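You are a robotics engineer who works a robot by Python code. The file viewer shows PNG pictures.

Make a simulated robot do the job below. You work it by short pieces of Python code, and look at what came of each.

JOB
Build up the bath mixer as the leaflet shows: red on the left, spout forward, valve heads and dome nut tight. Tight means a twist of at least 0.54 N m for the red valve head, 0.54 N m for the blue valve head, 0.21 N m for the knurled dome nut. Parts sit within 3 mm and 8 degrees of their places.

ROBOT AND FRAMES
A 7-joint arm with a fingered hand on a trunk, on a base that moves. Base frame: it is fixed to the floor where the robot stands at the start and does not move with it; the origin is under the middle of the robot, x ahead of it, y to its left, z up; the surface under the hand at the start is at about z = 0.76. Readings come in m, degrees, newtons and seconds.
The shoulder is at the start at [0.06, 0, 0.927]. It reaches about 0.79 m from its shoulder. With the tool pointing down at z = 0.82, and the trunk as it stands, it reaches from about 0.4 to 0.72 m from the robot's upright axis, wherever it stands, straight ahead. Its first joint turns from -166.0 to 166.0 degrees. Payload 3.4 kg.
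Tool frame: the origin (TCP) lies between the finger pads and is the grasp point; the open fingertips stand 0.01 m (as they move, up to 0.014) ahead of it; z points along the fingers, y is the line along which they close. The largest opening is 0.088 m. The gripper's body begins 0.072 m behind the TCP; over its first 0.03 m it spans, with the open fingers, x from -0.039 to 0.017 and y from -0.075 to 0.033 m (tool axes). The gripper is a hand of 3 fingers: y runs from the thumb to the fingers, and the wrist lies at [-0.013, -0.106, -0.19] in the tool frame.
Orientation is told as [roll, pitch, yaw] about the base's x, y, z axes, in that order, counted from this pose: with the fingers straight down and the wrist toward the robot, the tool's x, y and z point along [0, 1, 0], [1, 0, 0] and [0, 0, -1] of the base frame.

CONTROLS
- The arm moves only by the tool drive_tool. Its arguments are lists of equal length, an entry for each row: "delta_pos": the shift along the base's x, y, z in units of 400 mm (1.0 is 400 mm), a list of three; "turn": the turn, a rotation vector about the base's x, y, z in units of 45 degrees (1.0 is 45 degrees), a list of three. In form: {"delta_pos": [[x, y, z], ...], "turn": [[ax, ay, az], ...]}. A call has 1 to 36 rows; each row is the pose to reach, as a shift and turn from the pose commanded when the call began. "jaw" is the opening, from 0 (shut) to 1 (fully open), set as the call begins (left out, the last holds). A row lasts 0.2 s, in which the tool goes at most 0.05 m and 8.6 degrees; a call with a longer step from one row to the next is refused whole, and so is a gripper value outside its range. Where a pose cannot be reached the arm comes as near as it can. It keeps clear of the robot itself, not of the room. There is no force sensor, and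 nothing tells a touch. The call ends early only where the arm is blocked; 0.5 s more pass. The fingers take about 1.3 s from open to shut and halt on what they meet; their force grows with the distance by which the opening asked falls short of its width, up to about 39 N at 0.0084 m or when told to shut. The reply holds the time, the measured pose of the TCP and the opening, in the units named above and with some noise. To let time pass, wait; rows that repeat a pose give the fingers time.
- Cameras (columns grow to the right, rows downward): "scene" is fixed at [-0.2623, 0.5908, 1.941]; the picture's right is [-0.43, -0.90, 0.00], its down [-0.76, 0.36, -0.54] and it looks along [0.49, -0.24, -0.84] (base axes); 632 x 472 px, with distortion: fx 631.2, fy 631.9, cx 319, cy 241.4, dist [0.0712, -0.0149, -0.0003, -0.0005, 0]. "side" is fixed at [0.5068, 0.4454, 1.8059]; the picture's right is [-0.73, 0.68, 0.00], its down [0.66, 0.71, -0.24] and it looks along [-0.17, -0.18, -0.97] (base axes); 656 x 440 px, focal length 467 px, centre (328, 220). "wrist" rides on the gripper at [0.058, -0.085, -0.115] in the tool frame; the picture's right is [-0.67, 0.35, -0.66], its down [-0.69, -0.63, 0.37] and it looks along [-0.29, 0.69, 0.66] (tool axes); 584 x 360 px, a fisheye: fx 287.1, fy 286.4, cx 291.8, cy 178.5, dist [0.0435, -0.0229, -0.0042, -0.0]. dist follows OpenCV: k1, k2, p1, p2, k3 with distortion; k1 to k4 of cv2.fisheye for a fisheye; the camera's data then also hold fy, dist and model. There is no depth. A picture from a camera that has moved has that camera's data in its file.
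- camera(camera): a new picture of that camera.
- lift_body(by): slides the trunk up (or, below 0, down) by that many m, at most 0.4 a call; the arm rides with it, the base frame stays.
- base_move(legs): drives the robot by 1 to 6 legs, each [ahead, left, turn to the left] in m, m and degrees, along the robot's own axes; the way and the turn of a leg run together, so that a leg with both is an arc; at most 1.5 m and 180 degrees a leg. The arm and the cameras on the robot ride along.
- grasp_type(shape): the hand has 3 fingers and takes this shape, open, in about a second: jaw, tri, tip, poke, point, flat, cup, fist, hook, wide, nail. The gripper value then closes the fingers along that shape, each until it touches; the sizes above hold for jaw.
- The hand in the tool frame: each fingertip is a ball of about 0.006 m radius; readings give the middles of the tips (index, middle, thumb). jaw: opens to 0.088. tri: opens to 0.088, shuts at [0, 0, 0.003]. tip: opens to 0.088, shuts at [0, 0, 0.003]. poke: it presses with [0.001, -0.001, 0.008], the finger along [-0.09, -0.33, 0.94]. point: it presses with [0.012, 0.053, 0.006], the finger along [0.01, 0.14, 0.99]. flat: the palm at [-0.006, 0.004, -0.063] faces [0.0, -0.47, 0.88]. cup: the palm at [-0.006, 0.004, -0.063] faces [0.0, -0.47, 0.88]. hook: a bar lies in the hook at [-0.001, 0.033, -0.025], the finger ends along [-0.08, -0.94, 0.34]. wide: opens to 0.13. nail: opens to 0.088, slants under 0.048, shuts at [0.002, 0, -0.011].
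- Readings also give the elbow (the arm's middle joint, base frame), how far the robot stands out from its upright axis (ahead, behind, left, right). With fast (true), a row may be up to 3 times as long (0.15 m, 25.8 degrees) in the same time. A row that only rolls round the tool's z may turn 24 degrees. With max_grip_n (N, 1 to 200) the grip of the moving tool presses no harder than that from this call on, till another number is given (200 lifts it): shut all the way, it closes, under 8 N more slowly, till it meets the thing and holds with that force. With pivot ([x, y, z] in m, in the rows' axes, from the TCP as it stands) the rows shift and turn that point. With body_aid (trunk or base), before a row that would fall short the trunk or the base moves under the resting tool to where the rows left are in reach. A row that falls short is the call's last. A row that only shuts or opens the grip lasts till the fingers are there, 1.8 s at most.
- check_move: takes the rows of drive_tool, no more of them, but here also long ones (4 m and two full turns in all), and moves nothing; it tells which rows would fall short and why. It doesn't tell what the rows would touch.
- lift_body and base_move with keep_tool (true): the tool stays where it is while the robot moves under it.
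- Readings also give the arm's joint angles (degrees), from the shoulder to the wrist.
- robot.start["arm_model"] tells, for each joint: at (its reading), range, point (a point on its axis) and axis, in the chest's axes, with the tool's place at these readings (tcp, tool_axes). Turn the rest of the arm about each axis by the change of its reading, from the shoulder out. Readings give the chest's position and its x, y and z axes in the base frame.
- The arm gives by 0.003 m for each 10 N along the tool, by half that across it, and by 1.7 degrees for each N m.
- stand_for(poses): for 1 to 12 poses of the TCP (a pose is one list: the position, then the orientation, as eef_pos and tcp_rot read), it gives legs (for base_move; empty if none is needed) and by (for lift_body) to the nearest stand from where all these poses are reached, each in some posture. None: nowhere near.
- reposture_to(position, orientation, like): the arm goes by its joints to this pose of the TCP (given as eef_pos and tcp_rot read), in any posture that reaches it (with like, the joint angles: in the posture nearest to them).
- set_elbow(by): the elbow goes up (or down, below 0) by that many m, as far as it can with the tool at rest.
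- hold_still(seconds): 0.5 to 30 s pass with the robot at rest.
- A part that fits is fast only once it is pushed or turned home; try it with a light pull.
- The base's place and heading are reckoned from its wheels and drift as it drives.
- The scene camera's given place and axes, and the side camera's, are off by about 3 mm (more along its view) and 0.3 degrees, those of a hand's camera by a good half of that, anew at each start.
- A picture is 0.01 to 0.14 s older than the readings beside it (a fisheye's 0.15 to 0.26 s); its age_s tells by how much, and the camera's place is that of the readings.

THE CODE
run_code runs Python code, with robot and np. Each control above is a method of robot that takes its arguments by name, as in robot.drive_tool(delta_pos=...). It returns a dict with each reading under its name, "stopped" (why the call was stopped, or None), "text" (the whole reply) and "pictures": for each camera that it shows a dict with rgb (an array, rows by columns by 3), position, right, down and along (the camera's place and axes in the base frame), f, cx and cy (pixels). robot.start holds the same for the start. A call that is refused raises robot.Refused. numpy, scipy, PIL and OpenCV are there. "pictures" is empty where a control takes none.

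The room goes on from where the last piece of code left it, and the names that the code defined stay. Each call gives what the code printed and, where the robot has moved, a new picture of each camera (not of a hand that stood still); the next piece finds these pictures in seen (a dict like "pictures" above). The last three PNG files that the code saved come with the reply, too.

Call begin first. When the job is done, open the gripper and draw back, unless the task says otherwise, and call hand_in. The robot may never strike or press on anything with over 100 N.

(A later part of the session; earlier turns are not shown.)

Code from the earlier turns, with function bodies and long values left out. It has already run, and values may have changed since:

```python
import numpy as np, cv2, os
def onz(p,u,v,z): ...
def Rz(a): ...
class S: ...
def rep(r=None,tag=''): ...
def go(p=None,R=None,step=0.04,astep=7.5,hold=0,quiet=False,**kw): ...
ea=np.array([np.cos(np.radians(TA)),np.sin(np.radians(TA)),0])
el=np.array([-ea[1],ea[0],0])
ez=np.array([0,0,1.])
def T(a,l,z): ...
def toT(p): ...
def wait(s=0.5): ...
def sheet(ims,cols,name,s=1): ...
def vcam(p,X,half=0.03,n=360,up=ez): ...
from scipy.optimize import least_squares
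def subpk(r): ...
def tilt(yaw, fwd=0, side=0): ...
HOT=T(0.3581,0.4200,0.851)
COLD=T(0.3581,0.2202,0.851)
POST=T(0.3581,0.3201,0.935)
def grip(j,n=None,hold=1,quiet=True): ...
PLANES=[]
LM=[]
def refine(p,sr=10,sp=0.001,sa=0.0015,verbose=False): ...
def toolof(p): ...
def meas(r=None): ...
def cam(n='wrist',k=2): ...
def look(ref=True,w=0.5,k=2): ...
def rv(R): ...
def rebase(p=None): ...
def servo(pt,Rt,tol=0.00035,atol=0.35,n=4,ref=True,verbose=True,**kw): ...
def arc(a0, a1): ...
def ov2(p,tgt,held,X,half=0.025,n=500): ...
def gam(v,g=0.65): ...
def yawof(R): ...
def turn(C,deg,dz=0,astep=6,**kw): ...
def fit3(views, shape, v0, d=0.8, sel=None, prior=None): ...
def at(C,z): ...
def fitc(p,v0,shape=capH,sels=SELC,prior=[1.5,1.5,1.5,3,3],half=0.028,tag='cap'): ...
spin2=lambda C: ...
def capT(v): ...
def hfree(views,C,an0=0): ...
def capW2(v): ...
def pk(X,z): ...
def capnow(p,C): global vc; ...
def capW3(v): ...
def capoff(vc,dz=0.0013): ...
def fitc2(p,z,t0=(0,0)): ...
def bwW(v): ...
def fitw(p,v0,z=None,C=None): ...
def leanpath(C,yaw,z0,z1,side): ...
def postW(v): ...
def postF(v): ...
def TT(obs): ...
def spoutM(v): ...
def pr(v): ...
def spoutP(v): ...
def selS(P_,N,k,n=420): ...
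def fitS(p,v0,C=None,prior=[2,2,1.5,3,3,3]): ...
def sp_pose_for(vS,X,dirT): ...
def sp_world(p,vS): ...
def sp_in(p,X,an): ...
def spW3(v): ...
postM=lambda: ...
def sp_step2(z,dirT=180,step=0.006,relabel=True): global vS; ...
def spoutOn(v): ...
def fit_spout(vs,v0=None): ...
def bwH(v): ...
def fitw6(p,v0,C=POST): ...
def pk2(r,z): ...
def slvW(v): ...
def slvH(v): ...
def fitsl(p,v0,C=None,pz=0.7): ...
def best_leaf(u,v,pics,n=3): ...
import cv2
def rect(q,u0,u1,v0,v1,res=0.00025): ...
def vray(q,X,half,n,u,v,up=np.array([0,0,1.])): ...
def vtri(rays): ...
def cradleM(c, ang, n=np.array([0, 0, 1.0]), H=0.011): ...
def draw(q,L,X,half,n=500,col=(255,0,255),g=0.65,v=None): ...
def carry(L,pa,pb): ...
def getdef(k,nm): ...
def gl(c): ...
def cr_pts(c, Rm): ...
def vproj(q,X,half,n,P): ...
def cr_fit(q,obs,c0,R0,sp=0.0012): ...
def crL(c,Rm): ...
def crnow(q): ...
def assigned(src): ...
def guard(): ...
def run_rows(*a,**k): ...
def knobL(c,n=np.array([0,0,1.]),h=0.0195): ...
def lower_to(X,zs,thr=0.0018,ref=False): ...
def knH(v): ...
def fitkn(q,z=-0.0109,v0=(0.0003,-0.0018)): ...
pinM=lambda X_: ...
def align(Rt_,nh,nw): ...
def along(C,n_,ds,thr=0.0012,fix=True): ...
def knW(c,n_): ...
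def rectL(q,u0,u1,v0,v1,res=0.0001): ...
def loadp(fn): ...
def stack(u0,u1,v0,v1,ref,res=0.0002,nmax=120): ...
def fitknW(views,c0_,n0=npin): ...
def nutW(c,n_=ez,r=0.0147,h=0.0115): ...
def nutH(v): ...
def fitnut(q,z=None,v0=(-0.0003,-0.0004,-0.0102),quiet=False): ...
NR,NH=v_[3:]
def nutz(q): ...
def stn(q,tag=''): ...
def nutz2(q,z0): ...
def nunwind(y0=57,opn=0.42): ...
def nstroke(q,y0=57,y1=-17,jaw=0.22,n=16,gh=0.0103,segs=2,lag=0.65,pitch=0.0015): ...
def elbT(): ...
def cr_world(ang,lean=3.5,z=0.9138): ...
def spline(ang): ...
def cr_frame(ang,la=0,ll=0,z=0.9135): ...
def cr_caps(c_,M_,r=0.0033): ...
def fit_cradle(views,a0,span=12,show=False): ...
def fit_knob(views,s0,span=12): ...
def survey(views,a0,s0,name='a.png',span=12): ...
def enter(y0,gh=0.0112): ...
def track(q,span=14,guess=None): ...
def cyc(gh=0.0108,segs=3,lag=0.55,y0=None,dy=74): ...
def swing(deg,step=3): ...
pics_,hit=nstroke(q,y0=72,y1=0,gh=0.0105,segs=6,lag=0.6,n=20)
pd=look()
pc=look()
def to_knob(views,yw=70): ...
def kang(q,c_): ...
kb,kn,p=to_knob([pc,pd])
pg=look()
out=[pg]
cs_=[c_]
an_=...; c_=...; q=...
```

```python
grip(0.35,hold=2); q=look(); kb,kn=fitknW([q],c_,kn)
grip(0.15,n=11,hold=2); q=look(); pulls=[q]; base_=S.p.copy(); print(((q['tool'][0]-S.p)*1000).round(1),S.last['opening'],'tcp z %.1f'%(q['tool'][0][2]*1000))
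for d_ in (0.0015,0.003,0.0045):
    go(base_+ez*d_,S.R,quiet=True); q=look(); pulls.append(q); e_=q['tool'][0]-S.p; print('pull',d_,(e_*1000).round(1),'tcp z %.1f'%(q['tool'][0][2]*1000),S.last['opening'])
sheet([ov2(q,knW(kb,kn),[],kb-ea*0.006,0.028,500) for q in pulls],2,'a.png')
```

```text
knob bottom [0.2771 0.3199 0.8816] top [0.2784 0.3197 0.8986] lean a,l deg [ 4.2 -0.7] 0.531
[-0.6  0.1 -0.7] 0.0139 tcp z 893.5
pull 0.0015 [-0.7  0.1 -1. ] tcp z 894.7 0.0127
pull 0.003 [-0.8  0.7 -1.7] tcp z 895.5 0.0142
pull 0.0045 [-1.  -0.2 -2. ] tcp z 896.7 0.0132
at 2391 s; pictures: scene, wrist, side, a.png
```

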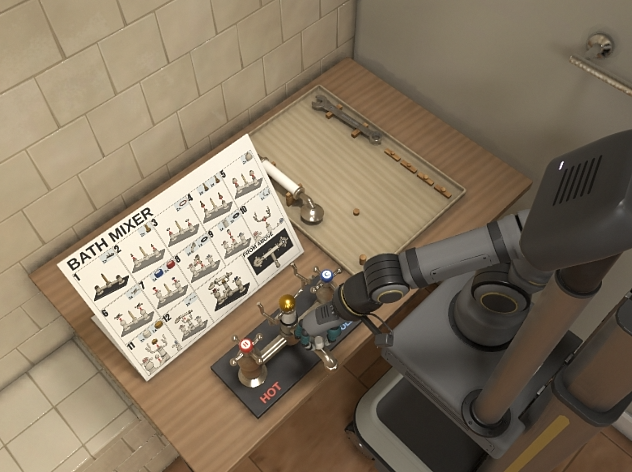

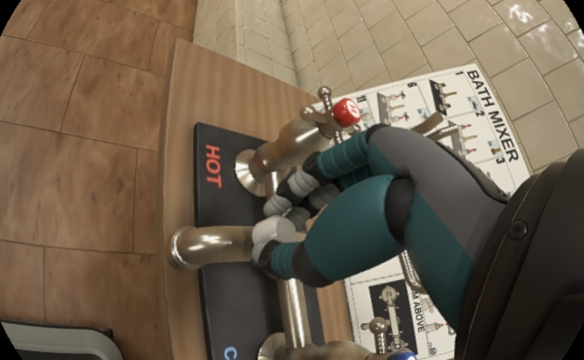

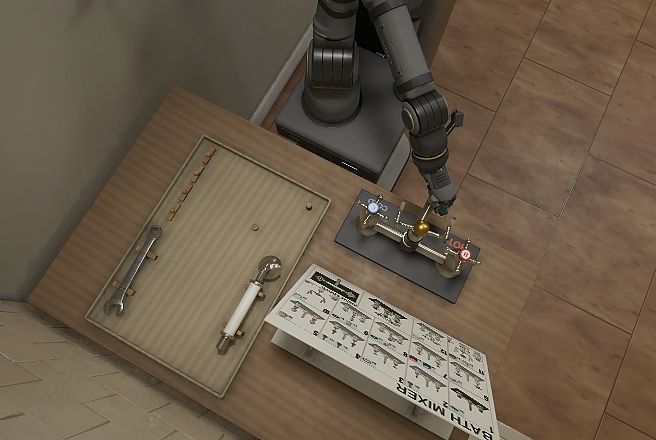

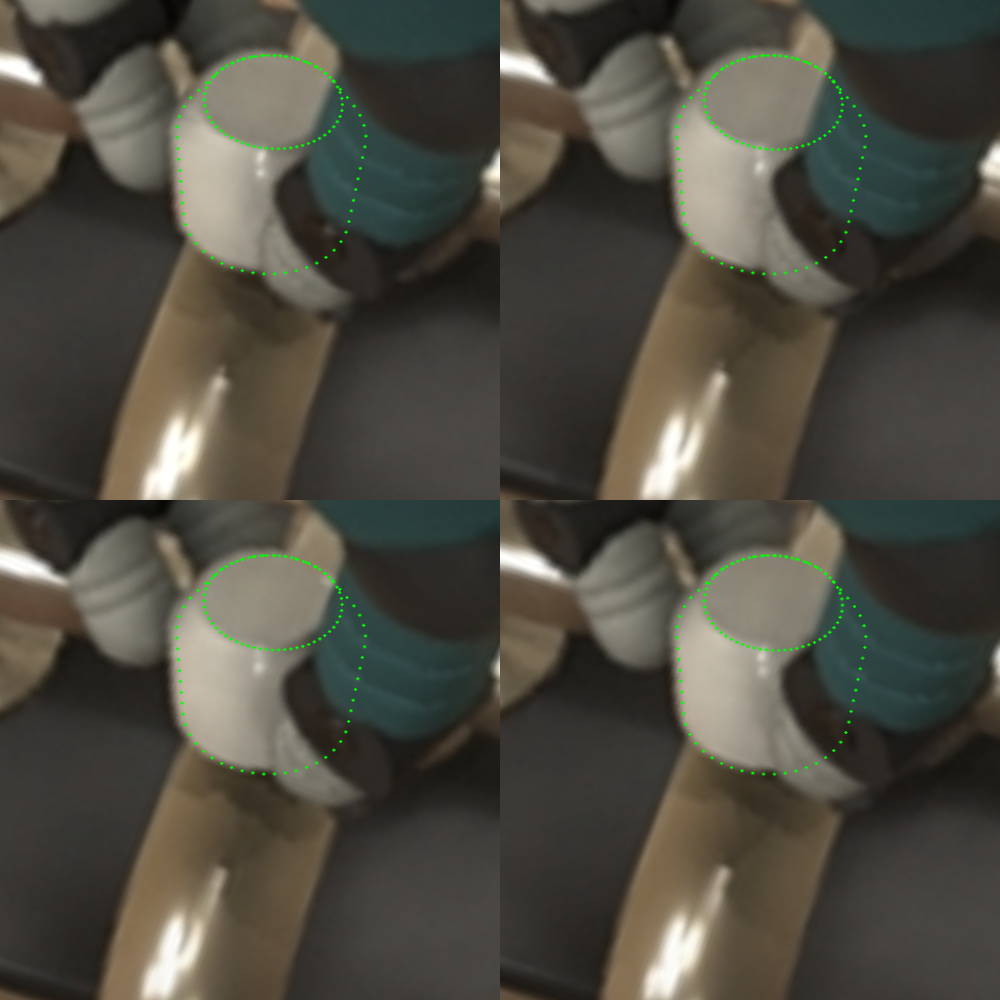

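```python
grip(0.36,hold=2)
go(S.p+ez*0.04,S.R,step=0.02,quiet=True); go(at(S.p,1.015),S.R,quiet=True); grip(0.42)
go(T(0.35,0.32,1.015),tilt(70),quiet=True); pc=look()
go(T(0.36,0.32,1.015),tilt(45),quiet=True); pd=look(); rep()
survey([pc,pd],8,0,span=9)
vsp=fit_spout([pc,pd],[POST[0],POST[1],0.8365,0,0,0])
```

```text
t 2398.3 pos [0.236, 0.4186, 1.0149] rot [-0.2, 0.0, 45.5] open 0.0354 err mm [ 0.5 -1.1 -0.3] deg [-0.1 -0.1  0.3] q [-11.0, -13.6, 41.4, 103.3, -9.1, 54.1, 30.7] 
cradle ang 9.9 lean a 0.3 l -0.5 score 0.52
spout ang 0.0 r 80.3 knob z 882.9 score 0.81
spout base [  0.6   0.5 839.8] rotvec [ 3.2 -3.5] dir err -0.2 0.47
at 2398 s; pictures: scene, wrist, side, a.png
```

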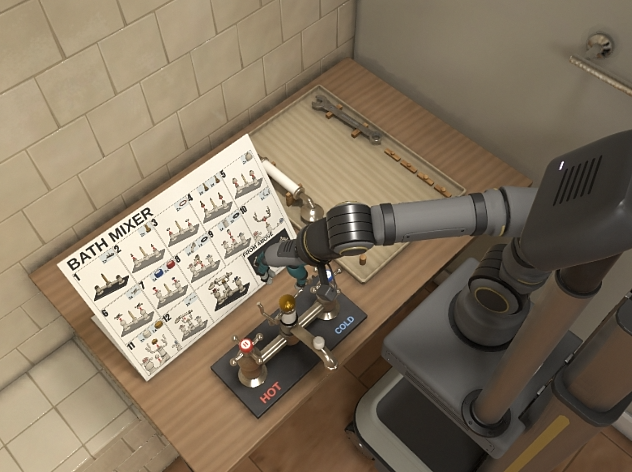

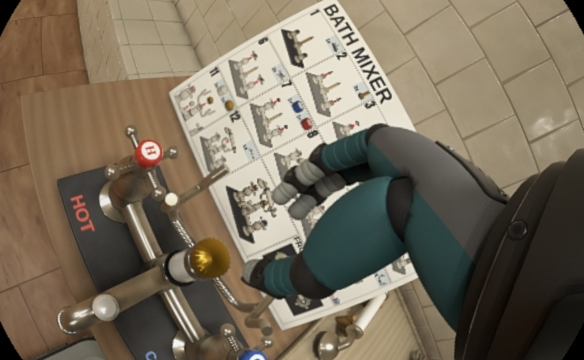

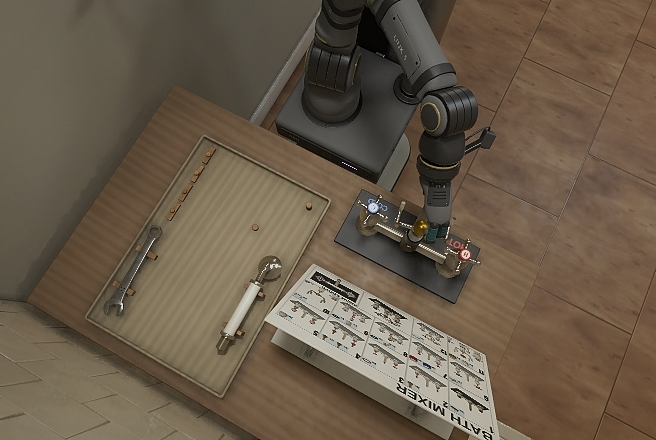

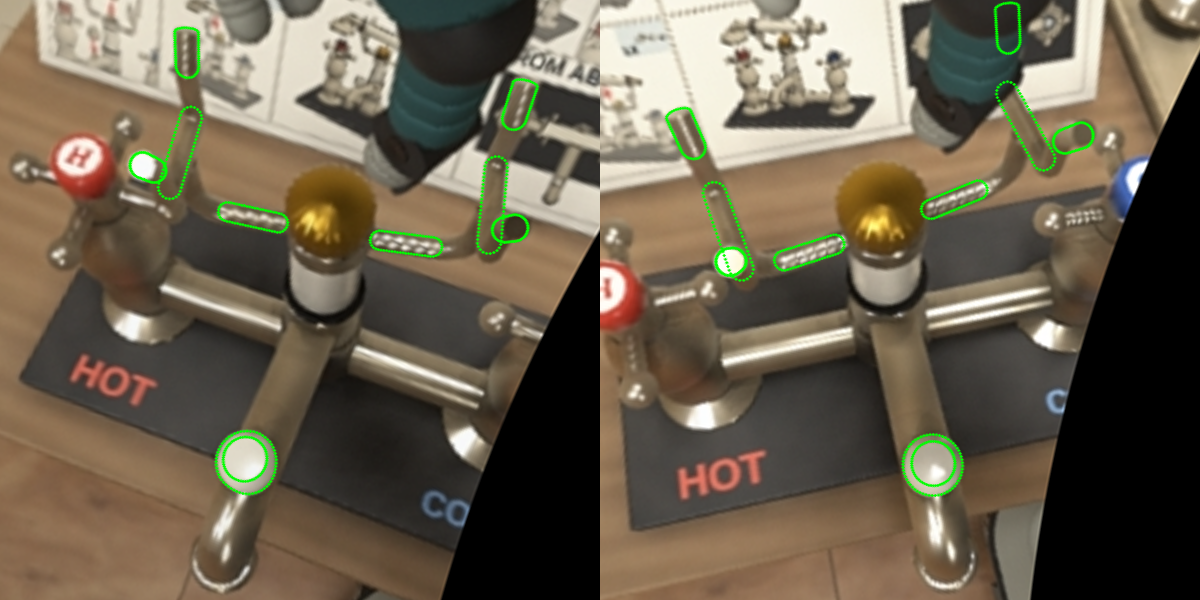

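```python
S.nz=0.9263
q=enter(58,gh=0.0100)
rebase(q); R_=tilt(56); go(at(POST,S.nz+0.0100)-R_@np.array([0.0008,0.0002,0]),R_,quiet=True)
turn(at(POST,0),-3); q=look(); e0=q['tool'][0]-S.p; r0=rv(q['tool'][1]@S.R.T); print('free',(e0*1000).round(1),r0.round(2))
grip(0.13,n=30,hold=3)
def stt(q,tag=''):
    e_=S.R.T@(q['tool'][0]-S.p-e0); r_=rv(q['tool'][1]@S.R.T)-r0
    print(tag,'yaw %.1f'%yawof(S.R),'tool e',(e_*1000).round(1),'lag %.2f (%.2f Nm)'%(r_[2],r_[2]/1.7),'readlag %.1f'%(rv(meas()[1]@S.R.T)[2]),S.last['opening'],S.last['fingertips']); return e_,r_[2]
q=look(); stt(q,'grip'); tw=[q]
for i_ in range(8):
    turn(at(POST,0),-2.5); q=look(); tw.append(q); e_,l_=stt(q)
    if l_>0.72 or np.hypot(*e_[:2])>0.0028 or abs(S.last['fingertips'][2][0])>0.0028: break
sheet([gam(vcam(q,at(POST,0.935),0.03,400)) for q in tw[-8:]],4,'a.png')
```

```text
open: nut z 927.56 x 0.4 s 0.47
free [ 1.2 -0.4  0.1] [ 0.4  -0.28 -0.07]
grip yaw 53.0 tool e [-6.1  4.3 -0.7] lag -0.21 (-0.13 Nm) readlag -0.5 0.0068 [[0.0076, 0.0095, 0.0034], [-0.008, 0.0086, 0.0023], [-0.0065, 0.0047, -0.0044]]
 yaw 50.5 tool e [-4.7  3.  -1. ] lag 0.30 (0.18 Nm) readlag -0.3 0.0052 [[0.0076, 0.0095, 0.0034], [-0.0085, 0.0097, 0.0026], [-0.0067, -0.0004, -0.0013]]
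at 2409 s; pictures: scene, wrist, side, a.png
```

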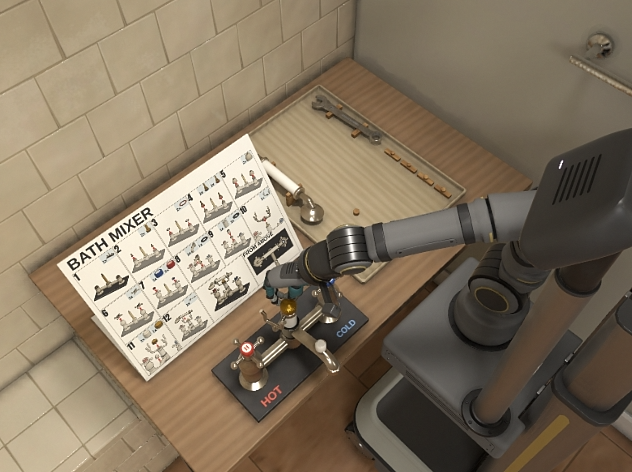

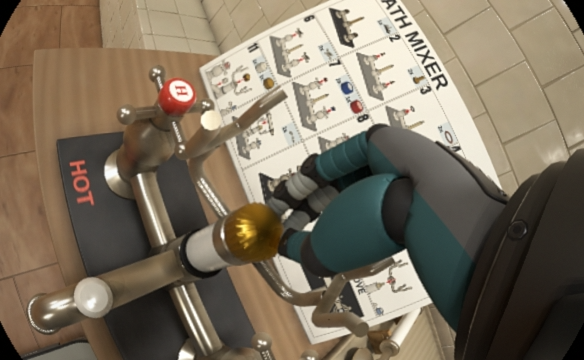

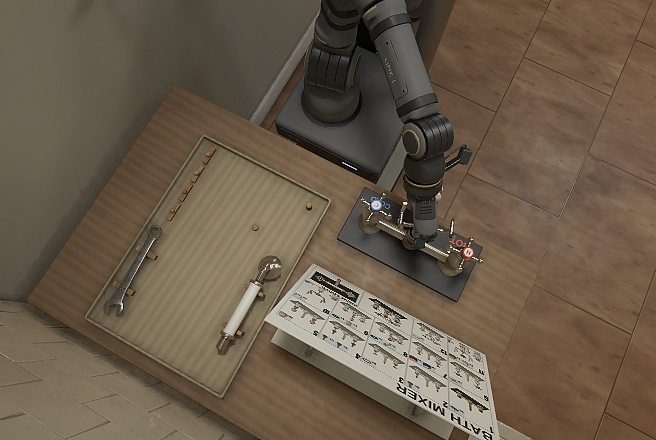

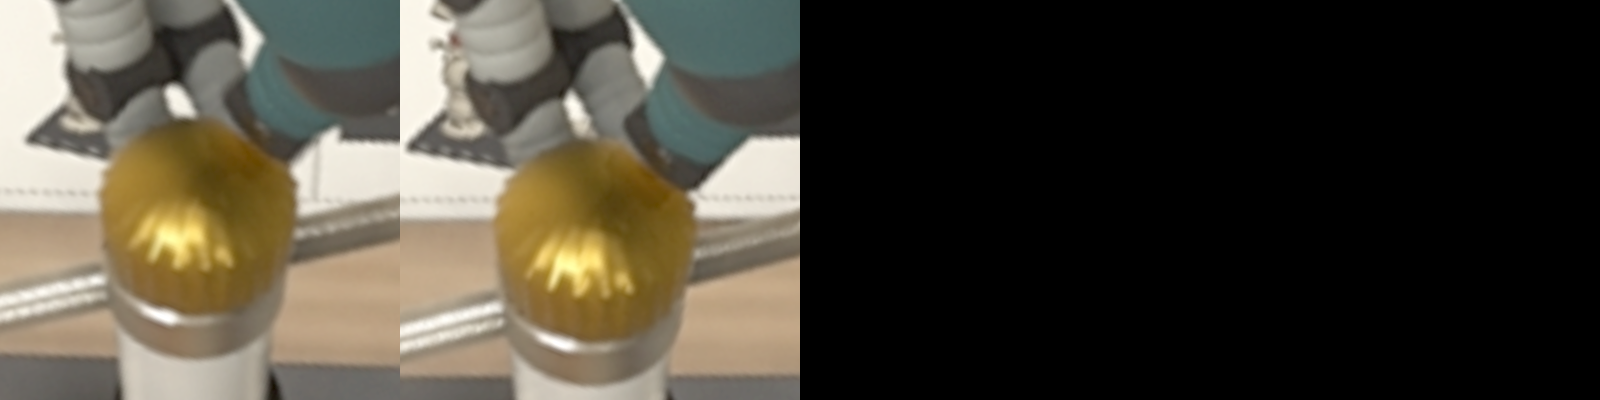

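```python
q=tw[-1]; tp_,tR_=q['tool']
Xn=np.array(onz(q,252,232,0.935)).ravel(); print('nut in tool',(tR_.T@(Xn-tp_)*1000).round(1),toT(Xn)-toT(at(POST,0)))
d_=(tp_-Xn)*np.array([1,1,0]); d_/=np.linalg.norm(d_); print('away dir tool',tR_.T@d_)
go(at(tp_,S.p[2])+d_*0.003,S.R,step=0.003); q=look(); print(((q['tool'][0]-S.p)*1000).round(1),S.last['fingertips'])
go(S.p+ez*0.015+d_*0.001,S.R,step=0.005); q=look(); print(((q['tool'][0]-S.p)*1000).round(1),S.last['fingertips'])
sheet([gam(vcam(q,at(POST,0.94),0.08,600))],1,'a.png')
```

```text
nut in tool [12.8 -9.8  2.3] [-0.0087  0.0017  0.935 ]
away dir tool [-0.7952  0.6064  0.0063]
 t 2414.1 pos [0.2488, 0.4194, 0.9396] rot [0.1, -0.2, 50.4] open 0.0134 err mm [4.9 2.  3.1] deg [ 0.2 -0.1 -0.3] q [-11.0, -12.0, 40.3, 116.5, -8.1, 37.9, 26.4] 
[-0.6  0.7  0.6] [[0.0071, 0.0109, 0.0034], [-0.0084, 0.0116, 0.0024], [0.001, -0.0263, 0.0038]]
 t 2416.1 pos [0.2461, 0.4169, 0.9505] rot [-0.1, -0.2, 50.6] open 0.0113 err mm [ 1.2 -0.4 -1. ] deg [ 0.1 -0.2 -0.1] q [-11.6, -13.1, 39.5, 115.2, -6.8, 40.2, 25.1] 
[-0.5  0.4  0.2] [[0.0071, 0.0109, 0.0034], [-0.0084, 0.0116, 0.0024], [-0.0005, -0.0131, 0.0034]]
at 2417 s; pictures: scene, wrist, side, a.png
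```

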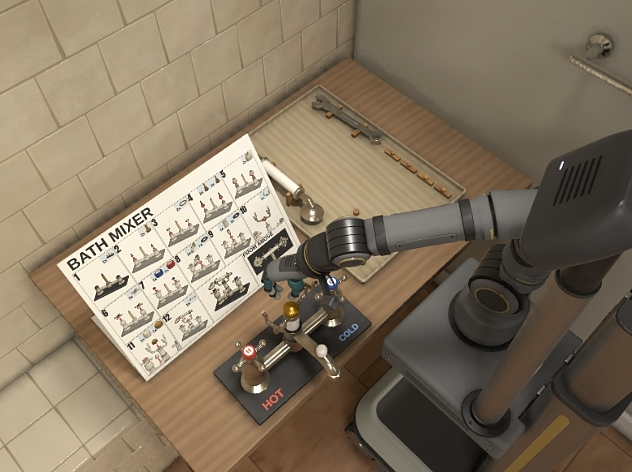

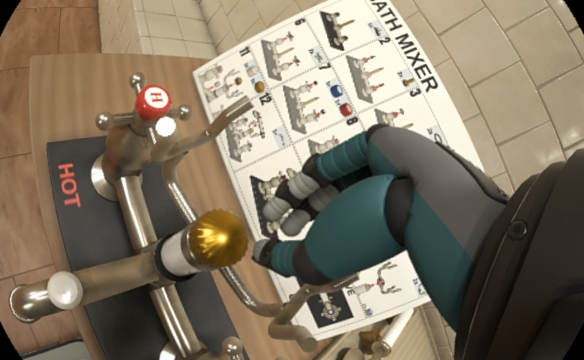

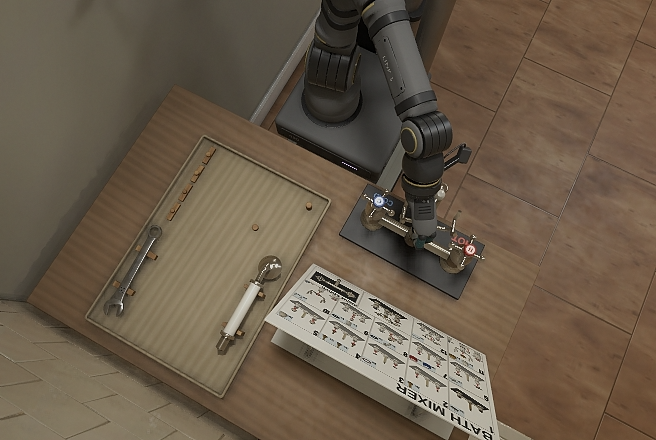

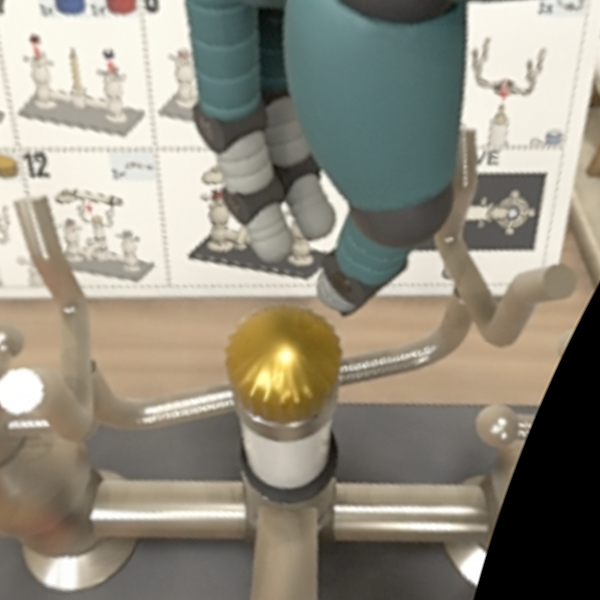

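```python
go(at(S.p,1.02),S.R,step=0.02,quiet=True); grip(0.42,n=200)
from collections import Counter
print(Counter(l_[0] for l_ in LM)); print([(toT(P_[0]).round(3),P_[3],P_[4]) for P_ in PLANES])
LM_all=list(LM)
raw=[]
for w_ in [(T(0.36,0.32,1.02),tilt(45)),(T(0.34,0.32,1.02),tilt(70)),(T(0.36,0.30,1.02),tilt(15))]:
    go(*w_,quiet=True); wait(0.5); raw.append(cam())
```

```text
Counter({0: 211, 1: 18})
[(array([0.643, 0.574, 1.021]), 0.42, 0.3), (array([0.34 , 0.48 , 0.773]), 0.33, 0.06)]
at 2425 s; pictures: scene, wrist, side
```

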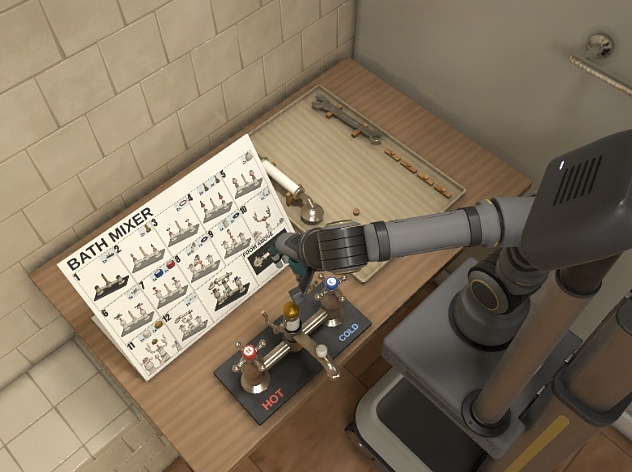

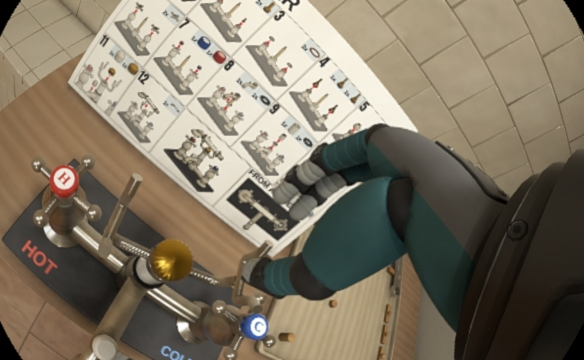

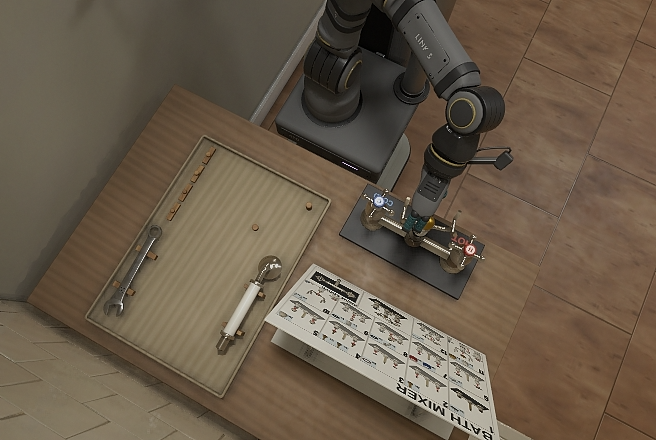

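```python
def plate_pose(raws,sr=50,guess=None):
    LM[:]=[l_ for l_ in LM_all if l_[0]==0]
    qs=[refine(r_) for r_ in raws]; LM[:]=LM_all
    O_,e1_,e2_,w_,h_=PLANES[1][:5]; res=0.0005; A_=[];B_=[]
    for q in qs:
        pad=sr+4; a_,m_=rect(q,O_-pad*res*(e1_+e2_),e1_,e2_,w_+2*pad*res,h_+2*pad*res,res); a_=cv2.GaussianBlur(a_,(0,0),1.5); c_=0
        for k_,i_,j_,ph,t_ in LM_all:
            if k_!=1: continue
            I,J=i_+pad,j_+pad
            s_=subpk(cv2.matchTemplate(a_[I-ph-sr:I+ph+sr,J-ph-sr:J+ph+sr],t_,cv2.TM_CCOEFF_NORMED))
            if s_ and s_[2]>0.88:
                X_=O_+j_*res*e1_+i_*res*e2_; A_.append(X_); B_.append(X_+(s_[0]-sr)*res*e1_+(s_[1]-sr)*res*e2_); c_+=1
        print('view',q['nlm'],'plate marks',c_)
    A_=np.array(A_);B_=np.array(B_); c0_=at(POST,0)
    f_=lambda x:(((A_-c0_)@Rz(x[2]).T+c0_+[x[0],x[1],0]-B_)[:,:2]*1000).ravel()
    d0=np.median(B_-A_,0)
    s_=least_squares(f_,[d0[0],d0[1],0],loss='cauchy',f_scale=0.7,x_scale=[1e-3,1e-3,1]); print('shift a,l mm',np.round([s_.x[:2]@ea[:2]*1000,s_.x[:2]@el[:2]*1000],2),'rot %.2f'%s_.x[2],'med res',np.median(np.abs(s_.fun)).round(2))
    for q in qs: q['tool']=toolof(q)
    return s_.x,qs
xs,qs=plate_pose(raw)
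print(type(PLANES),type(PLANES[1]),POST,HOT,COLD)
c0_=at(POST,0); mv=lambda X_:Rz(xs[2])@(X_-c0_)+c0_+[xs[0],xs[1],0]
newP=[mv(at(C_,0)) for C_ in (POST,HOT,COLD)]
sheet([ov2(q,nutW(at(newP[0],0.9268),ez,NR,NH)+[[(at(C_,0.901),0.0115,ez),(at(C_,0.9125),0.0115,ez)] for C_ in newP[1:]],[],at(newP[0],0.9),0.13,600) for q in qs],3,'a.png')
```

```text
view 96 plate marks 18
view 44 plate marks 18
view 134 plate marks 16
shift a,l mm [-14.95   4.4 ] rot -1.19 med res 0.28
<class 'list'> <class 'tuple'> [0.2366 0.418  0.935 ] [0.2045 0.5126 0.851 ] [0.2686 0.3234 0.851 ]
at 2425 s; pictures: a.png
```

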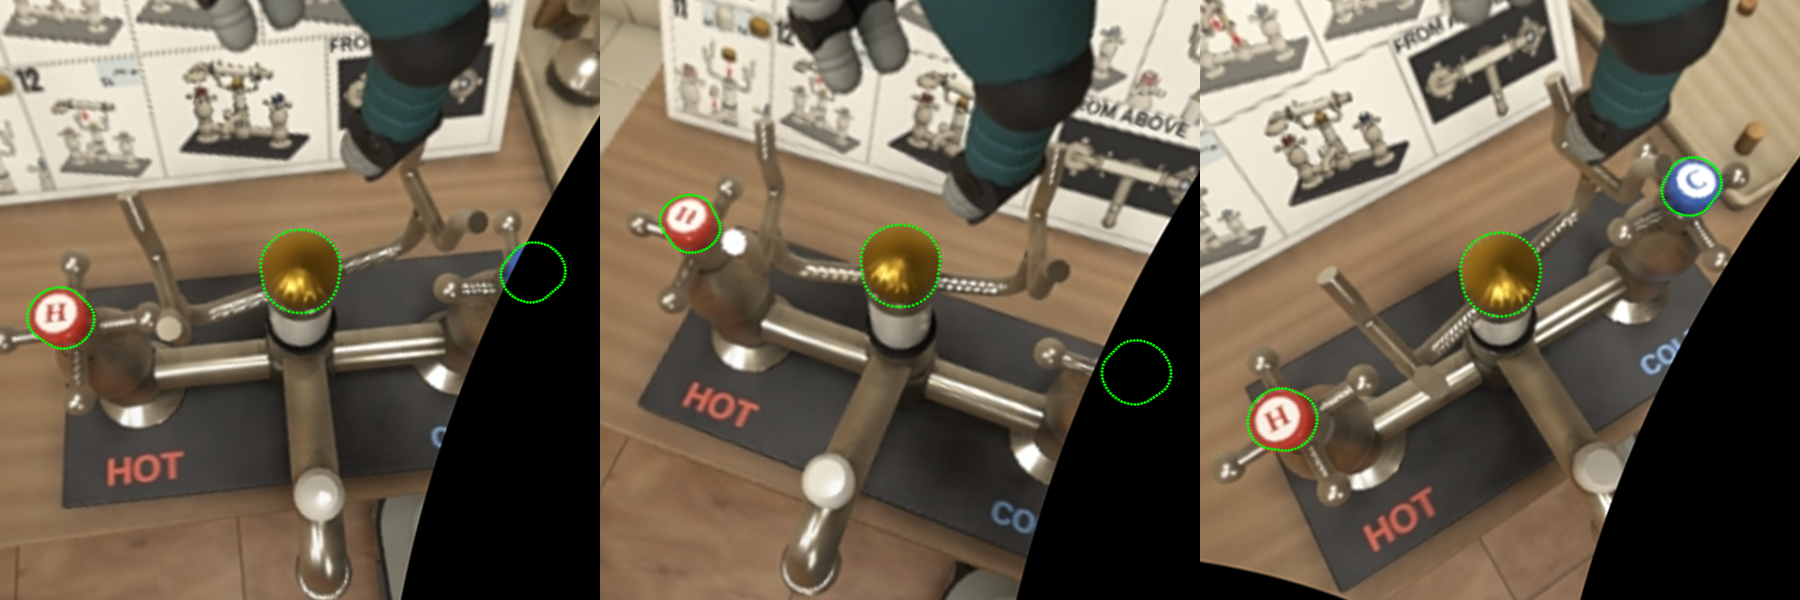

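```python
POST0,HOT0,COLD0,PLANE0=POST.copy(),HOT.copy(),COLD.copy(),PLANES[1]
S.MA=0.0
def move_mixer(x_):
    c0_=at(POST,0); Q=Rz(x_[2]); mv_=lambda X_:Q@(X_-c0_)+c0_+[x_[0],x_[1],0]
    P_=PLANES[1]; PLANES[1]=(mv_(P_[0]),Q@P_[1],Q@P_[2])+tuple(P_[3:])
    nw=[mv_(C_) for C_ in (POST,HOT,COLD)]; POST[:],HOT[:],COLD[:]=nw; S.MA+=x_[2]
    print('post',toT(POST),'from start',((toT(POST)-toT(POST0))*1000).round(1),'MA %.2f'%S.MA)
move_mixer(xs)
survey(qs,10,-1,span=9)
S.nz=0.9263
q=enter(55,gh=0.0085)
rebase(q); R_=tilt(53); go(at(POST,S.nz+0.0083)-R_@np.array([0.0,0.0002,0]),R_,quiet=True)
turn(at(POST,0),-3); q=look(); e0=q['tool'][0]-S.p; r0=rv(q['tool'][1]@S.R.T); print('free',(e0*1000).round(1),r0.round(2),'post in tool',(q['tool'][1].T@(at(POST,0.9265)-q['tool'][0])*1000).round(1))
grip(0.235,n=14,hold=2); q=look(); stt(q,'grip'); tw=[q]
sheet([ov2(q,nutW(at(POST,0.9268),ez,NR,NH),[],at(POST,0.935),0.03,600)],1,'b.png')
```

```text
post [0.3432 0.3245 0.935 ] from start [-14.9   4.4  -0. ] MA -1.19
cradle ang 13.1 lean a 0.5 l -0.1 score 0.48
spout ang -1.8 r 79.8 knob z 881.1 score 0.72
open: nut z 927.50 x 0.3 s 0.45
free [ 0.8  0.1 -0.4] [ 0.09 -0.17  0.34] post in tool [ 0.5 -0.4  7.7]
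grip yaw 50.0 tool e [-0.7 -0.3 -2.4] lag -0.02 (-0.01 Nm) readlag 0.3 0.0224 [[0.0072, 0.0161, 0.0037], [-0.0069, 0.0159, 0.0027], [-0.0026, -0.0179, 0.0024]]
at 2434 s; pictures: scene, wrist, side, a.png, b.png
```

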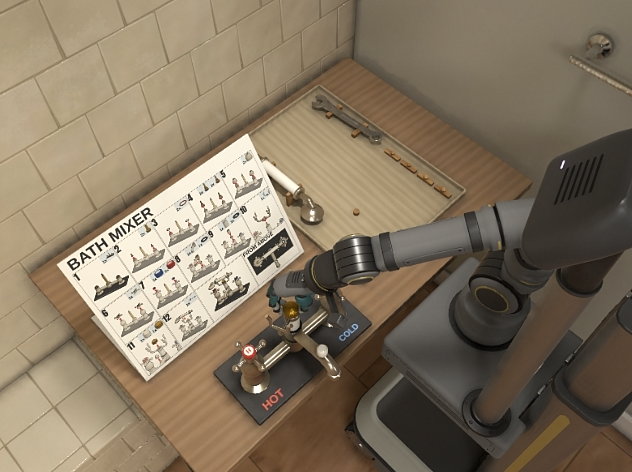

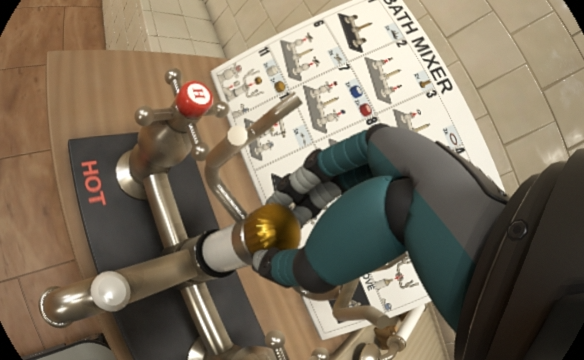

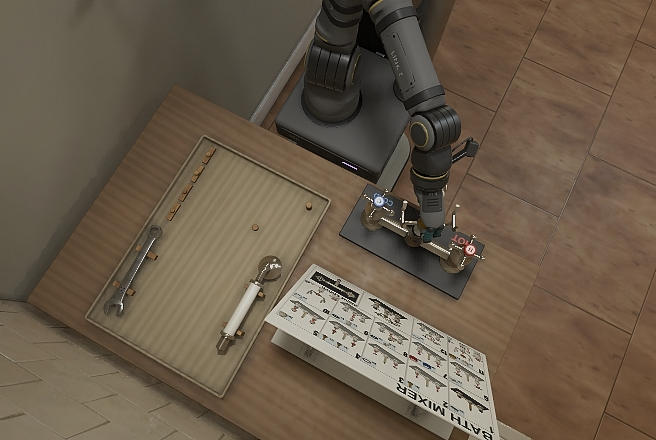

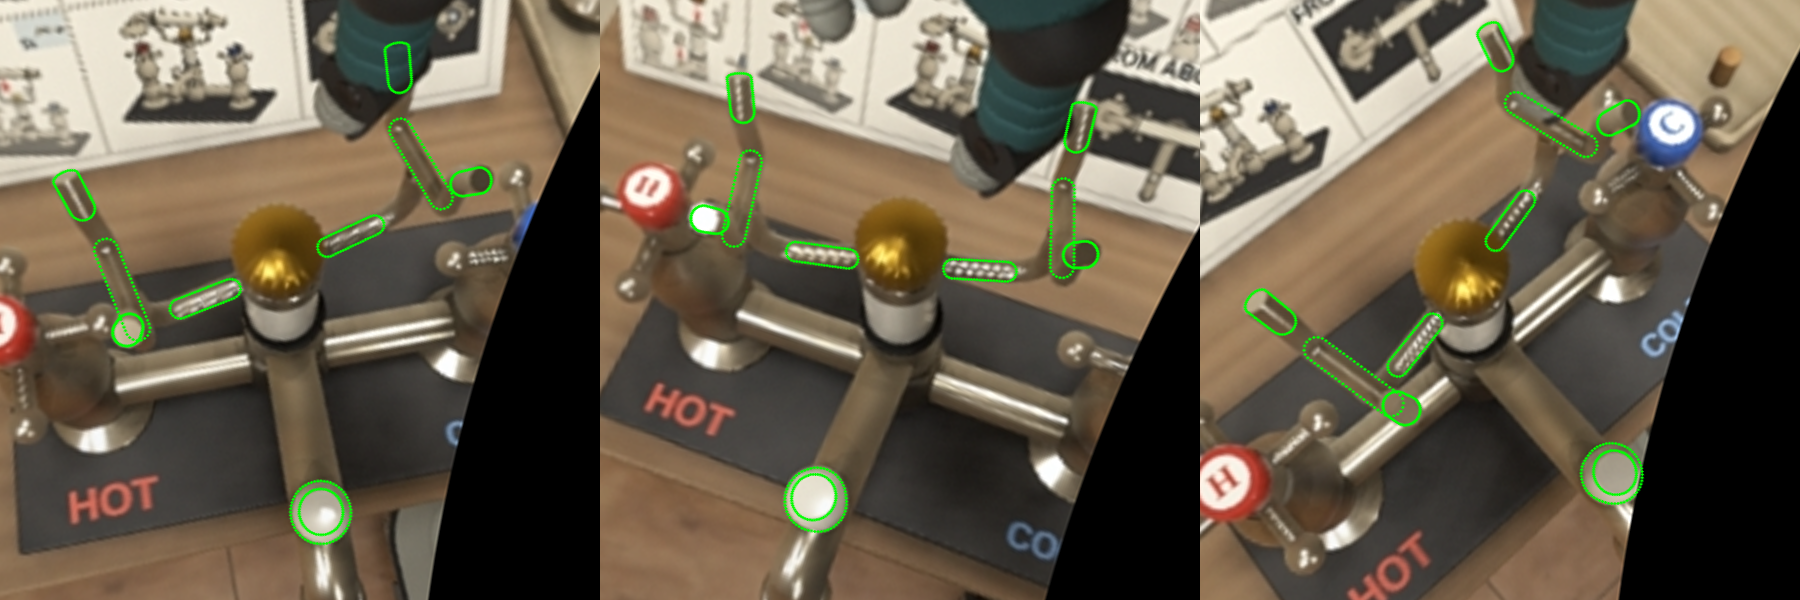

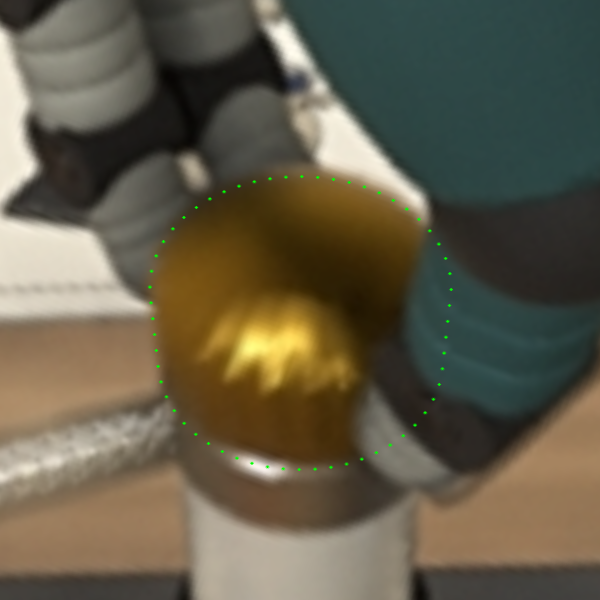

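```python
def twist(n_,step=2.5,lim=0.72,w=0.5):
    for i_ in range(n_):
        turn(at(POST,0),-step); th=S.last['fingertips'][2]
        if abs(th[0])>0.0042 or th[1]>-0.0145:
            print('thumb off',th); grip(0.42); return 'thumb'
        q=look(w=w); tw.append(q); e_,l_=stt(q); th=S.last['fingertips'][2]
        if abs(th[0])>0.0042 or th[1]>-0.0145 or np.hypot(*e_[:2])>0.003: grip(0.42); return 'slip'
        if l_>lim: return 'lag'
    return 'end'
print(twist(8))
sheet([gam(vcam(q,at(POST,0.935),0.028,400)) for q in tw[-8:]],4,'a.png')
```

```text
yaw 47.5 tool e [-1.3 -0.6 -2.5] lag -0.23 (-0.13 Nm) readlag 0.1 0.0216 [[0.0078, 0.0153, 0.0032], [-0.0079, 0.0163, 0.0033], [-0.002, -0.0173, 0.0021]]
 yaw 45.0 tool e [-0.5 -0.5 -2.9] lag -0.29 (-0.17 Nm) readlag -0.1 0.02 [[0.0083, 0.0154, 0.0041], [-0.0074, 0.0166, 0.0043], [-0.002, -0.0177, 0.0025]]
 yaw 42.5 tool e [-0.1 -0.8 -1.9] lag 0.03 (0.02 Nm) readlag 0.3 0.0219 [[0.0078, 0.0176, 0.0036], [-0.0084, 0.0183, 0.0032], [-0.0018, -0.0191, 0.0016]]
 yaw 40.0 tool e [-0.5 -1.  -2.4] lag -0.15 (-0.09 Nm) readlag 0.2 0.0224 [[0.0079, 0.0155, 0.0026], [-0.0083, 0.0162, 0.0032], [-0.002, -0.0173, 0.0022]]
 yaw 37.5 tool e [-0.2 -0.8 -2. ] lag -0.13 (-0.08 Nm) readlag 0.3 0.0199 [[0.0078, 0.0161, 0.0046], [-0.0062, 0.0164, 0.0033], [-0.0018, -0.0194, 0.0033]]
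 yaw 35.0 tool e [ 0.2 -0.7 -1.8] lag -0.13 (-0.07 Nm) readlag 0.2 0.0208 [[0.0078, 0.0161, 0.0046], [-0.0061, 0.0166, 0.0028], [-0.0025, -0.0193, 0.0031]]
 yaw 32.5 tool e [-0.2 -0.8 -2.2] lag -0.13 (-0.08 Nm) readlag 0.2 0.0207 [[0.0078, 0.0161, 0.0046], [-0.0067, 0.0166, 0.0044], [-0.0025, -0.0193, 0.0031]]
 yaw 30.0 tool e [-0.2 -0.5 -2.3] lag -0.09 (-0.05 Nm) readlag 0.3 0.022 [[0.0085, 0.0162, 0.0028], [-0.0067, 0.0166, 0.0044], [-0.0013, -0.0189, 0.0031]]
end
at 2450 s; pictures: scene, wrist, side, a.png
```

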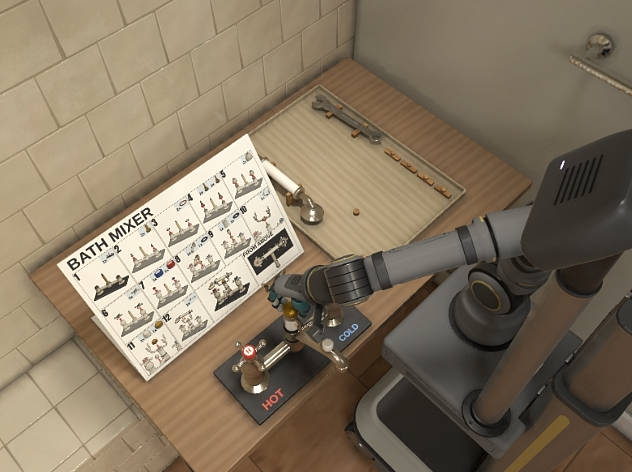

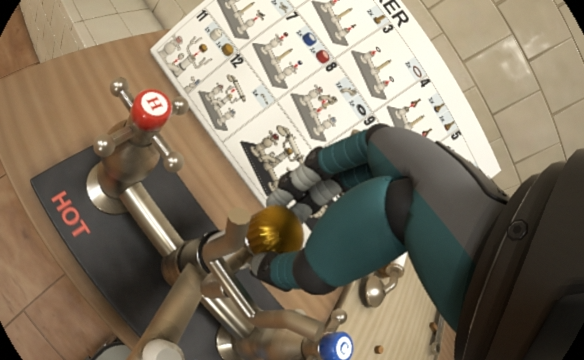

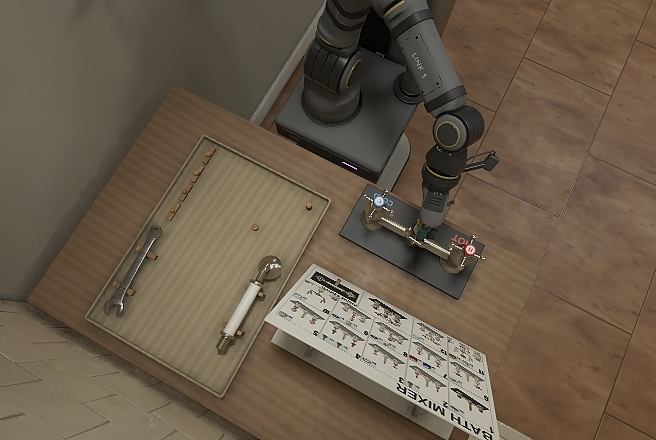

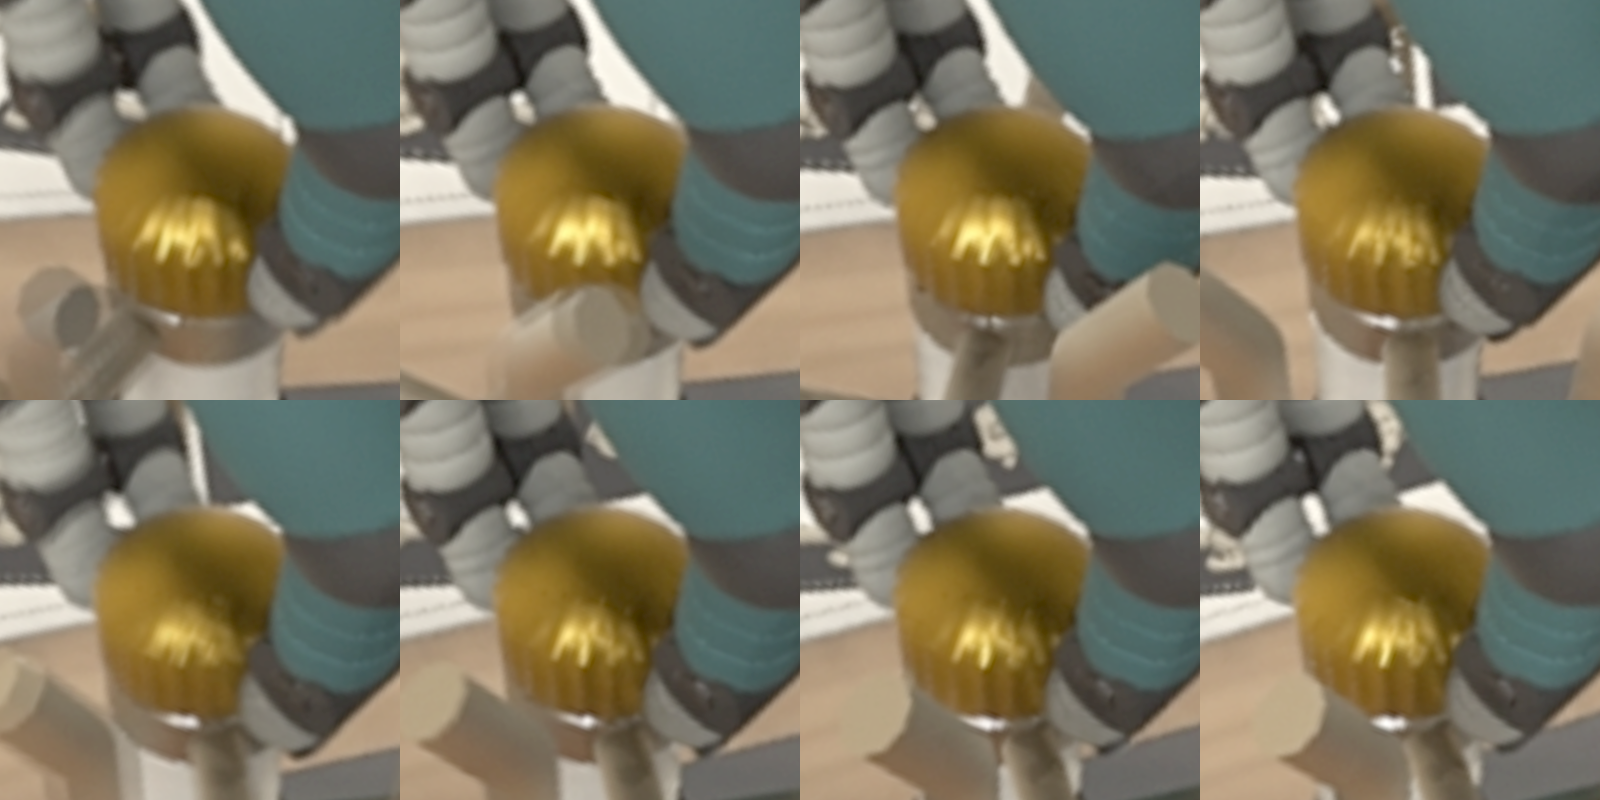

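```python
grip(0.36,n=200,hold=2); q=look(); print(((q['tool'][0]-S.p)*1000).round(1),rv(q['tool'][1]@S.R.T).round(2),S.last['fingertips'])
go(S.p+ez*0.02,S.R,step=0.007,quiet=True); q=look(); print(((q['tool'][0]-S.p)*1000).round(1))
go(at(POST,1.018),S.R,step=0.02,quiet=True); grip(0.42)
go(at(POST,1.018),tilt(45),quiet=True); pd=look()
go(at(POST,1.018)-0.01*ea,tilt(70),quiet=True); pc=look(); rep()
survey([pc,pd],80,13,span=16); print([nutz2(q,0.927) for q in (pc,pd)])
```

```text
[-0.3  0.1  0.8] [-0.04 -0.21  0.24] [[0.008, 0.0205, 0.0031], [-0.0066, 0.0206, 0.0031], [0.0001, -0.0232, 0.0015]]
[ 0.2 -0.1  0.3]
 t 2459.6 pos [0.21, 0.4158, 1.019] rot [0.1, 0.1, 70.3] open 0.0361 err mm [1.4 0.6 0.8] deg [-0.1  0.1  0.1] q [-19.5, -16.1, 29.3, 106.7, 11.0, 50.8, -5.1] 
cradle ang 85.4 lean a 0.5 l -0.8 score 0.43
spout ang 9.7 r 80.5 knob z 881.9 score 0.80
[(np.float64(0.9274195528030396), np.float64(0.0009471485137939455), np.float64(0.322967083726712)), (np.float64(0.9273525713682175), np.float64(0.000608159971237183), np.float64(0.3204327702968873))]
at 2460 s; pictures: scene, wrist, side, a.png
```

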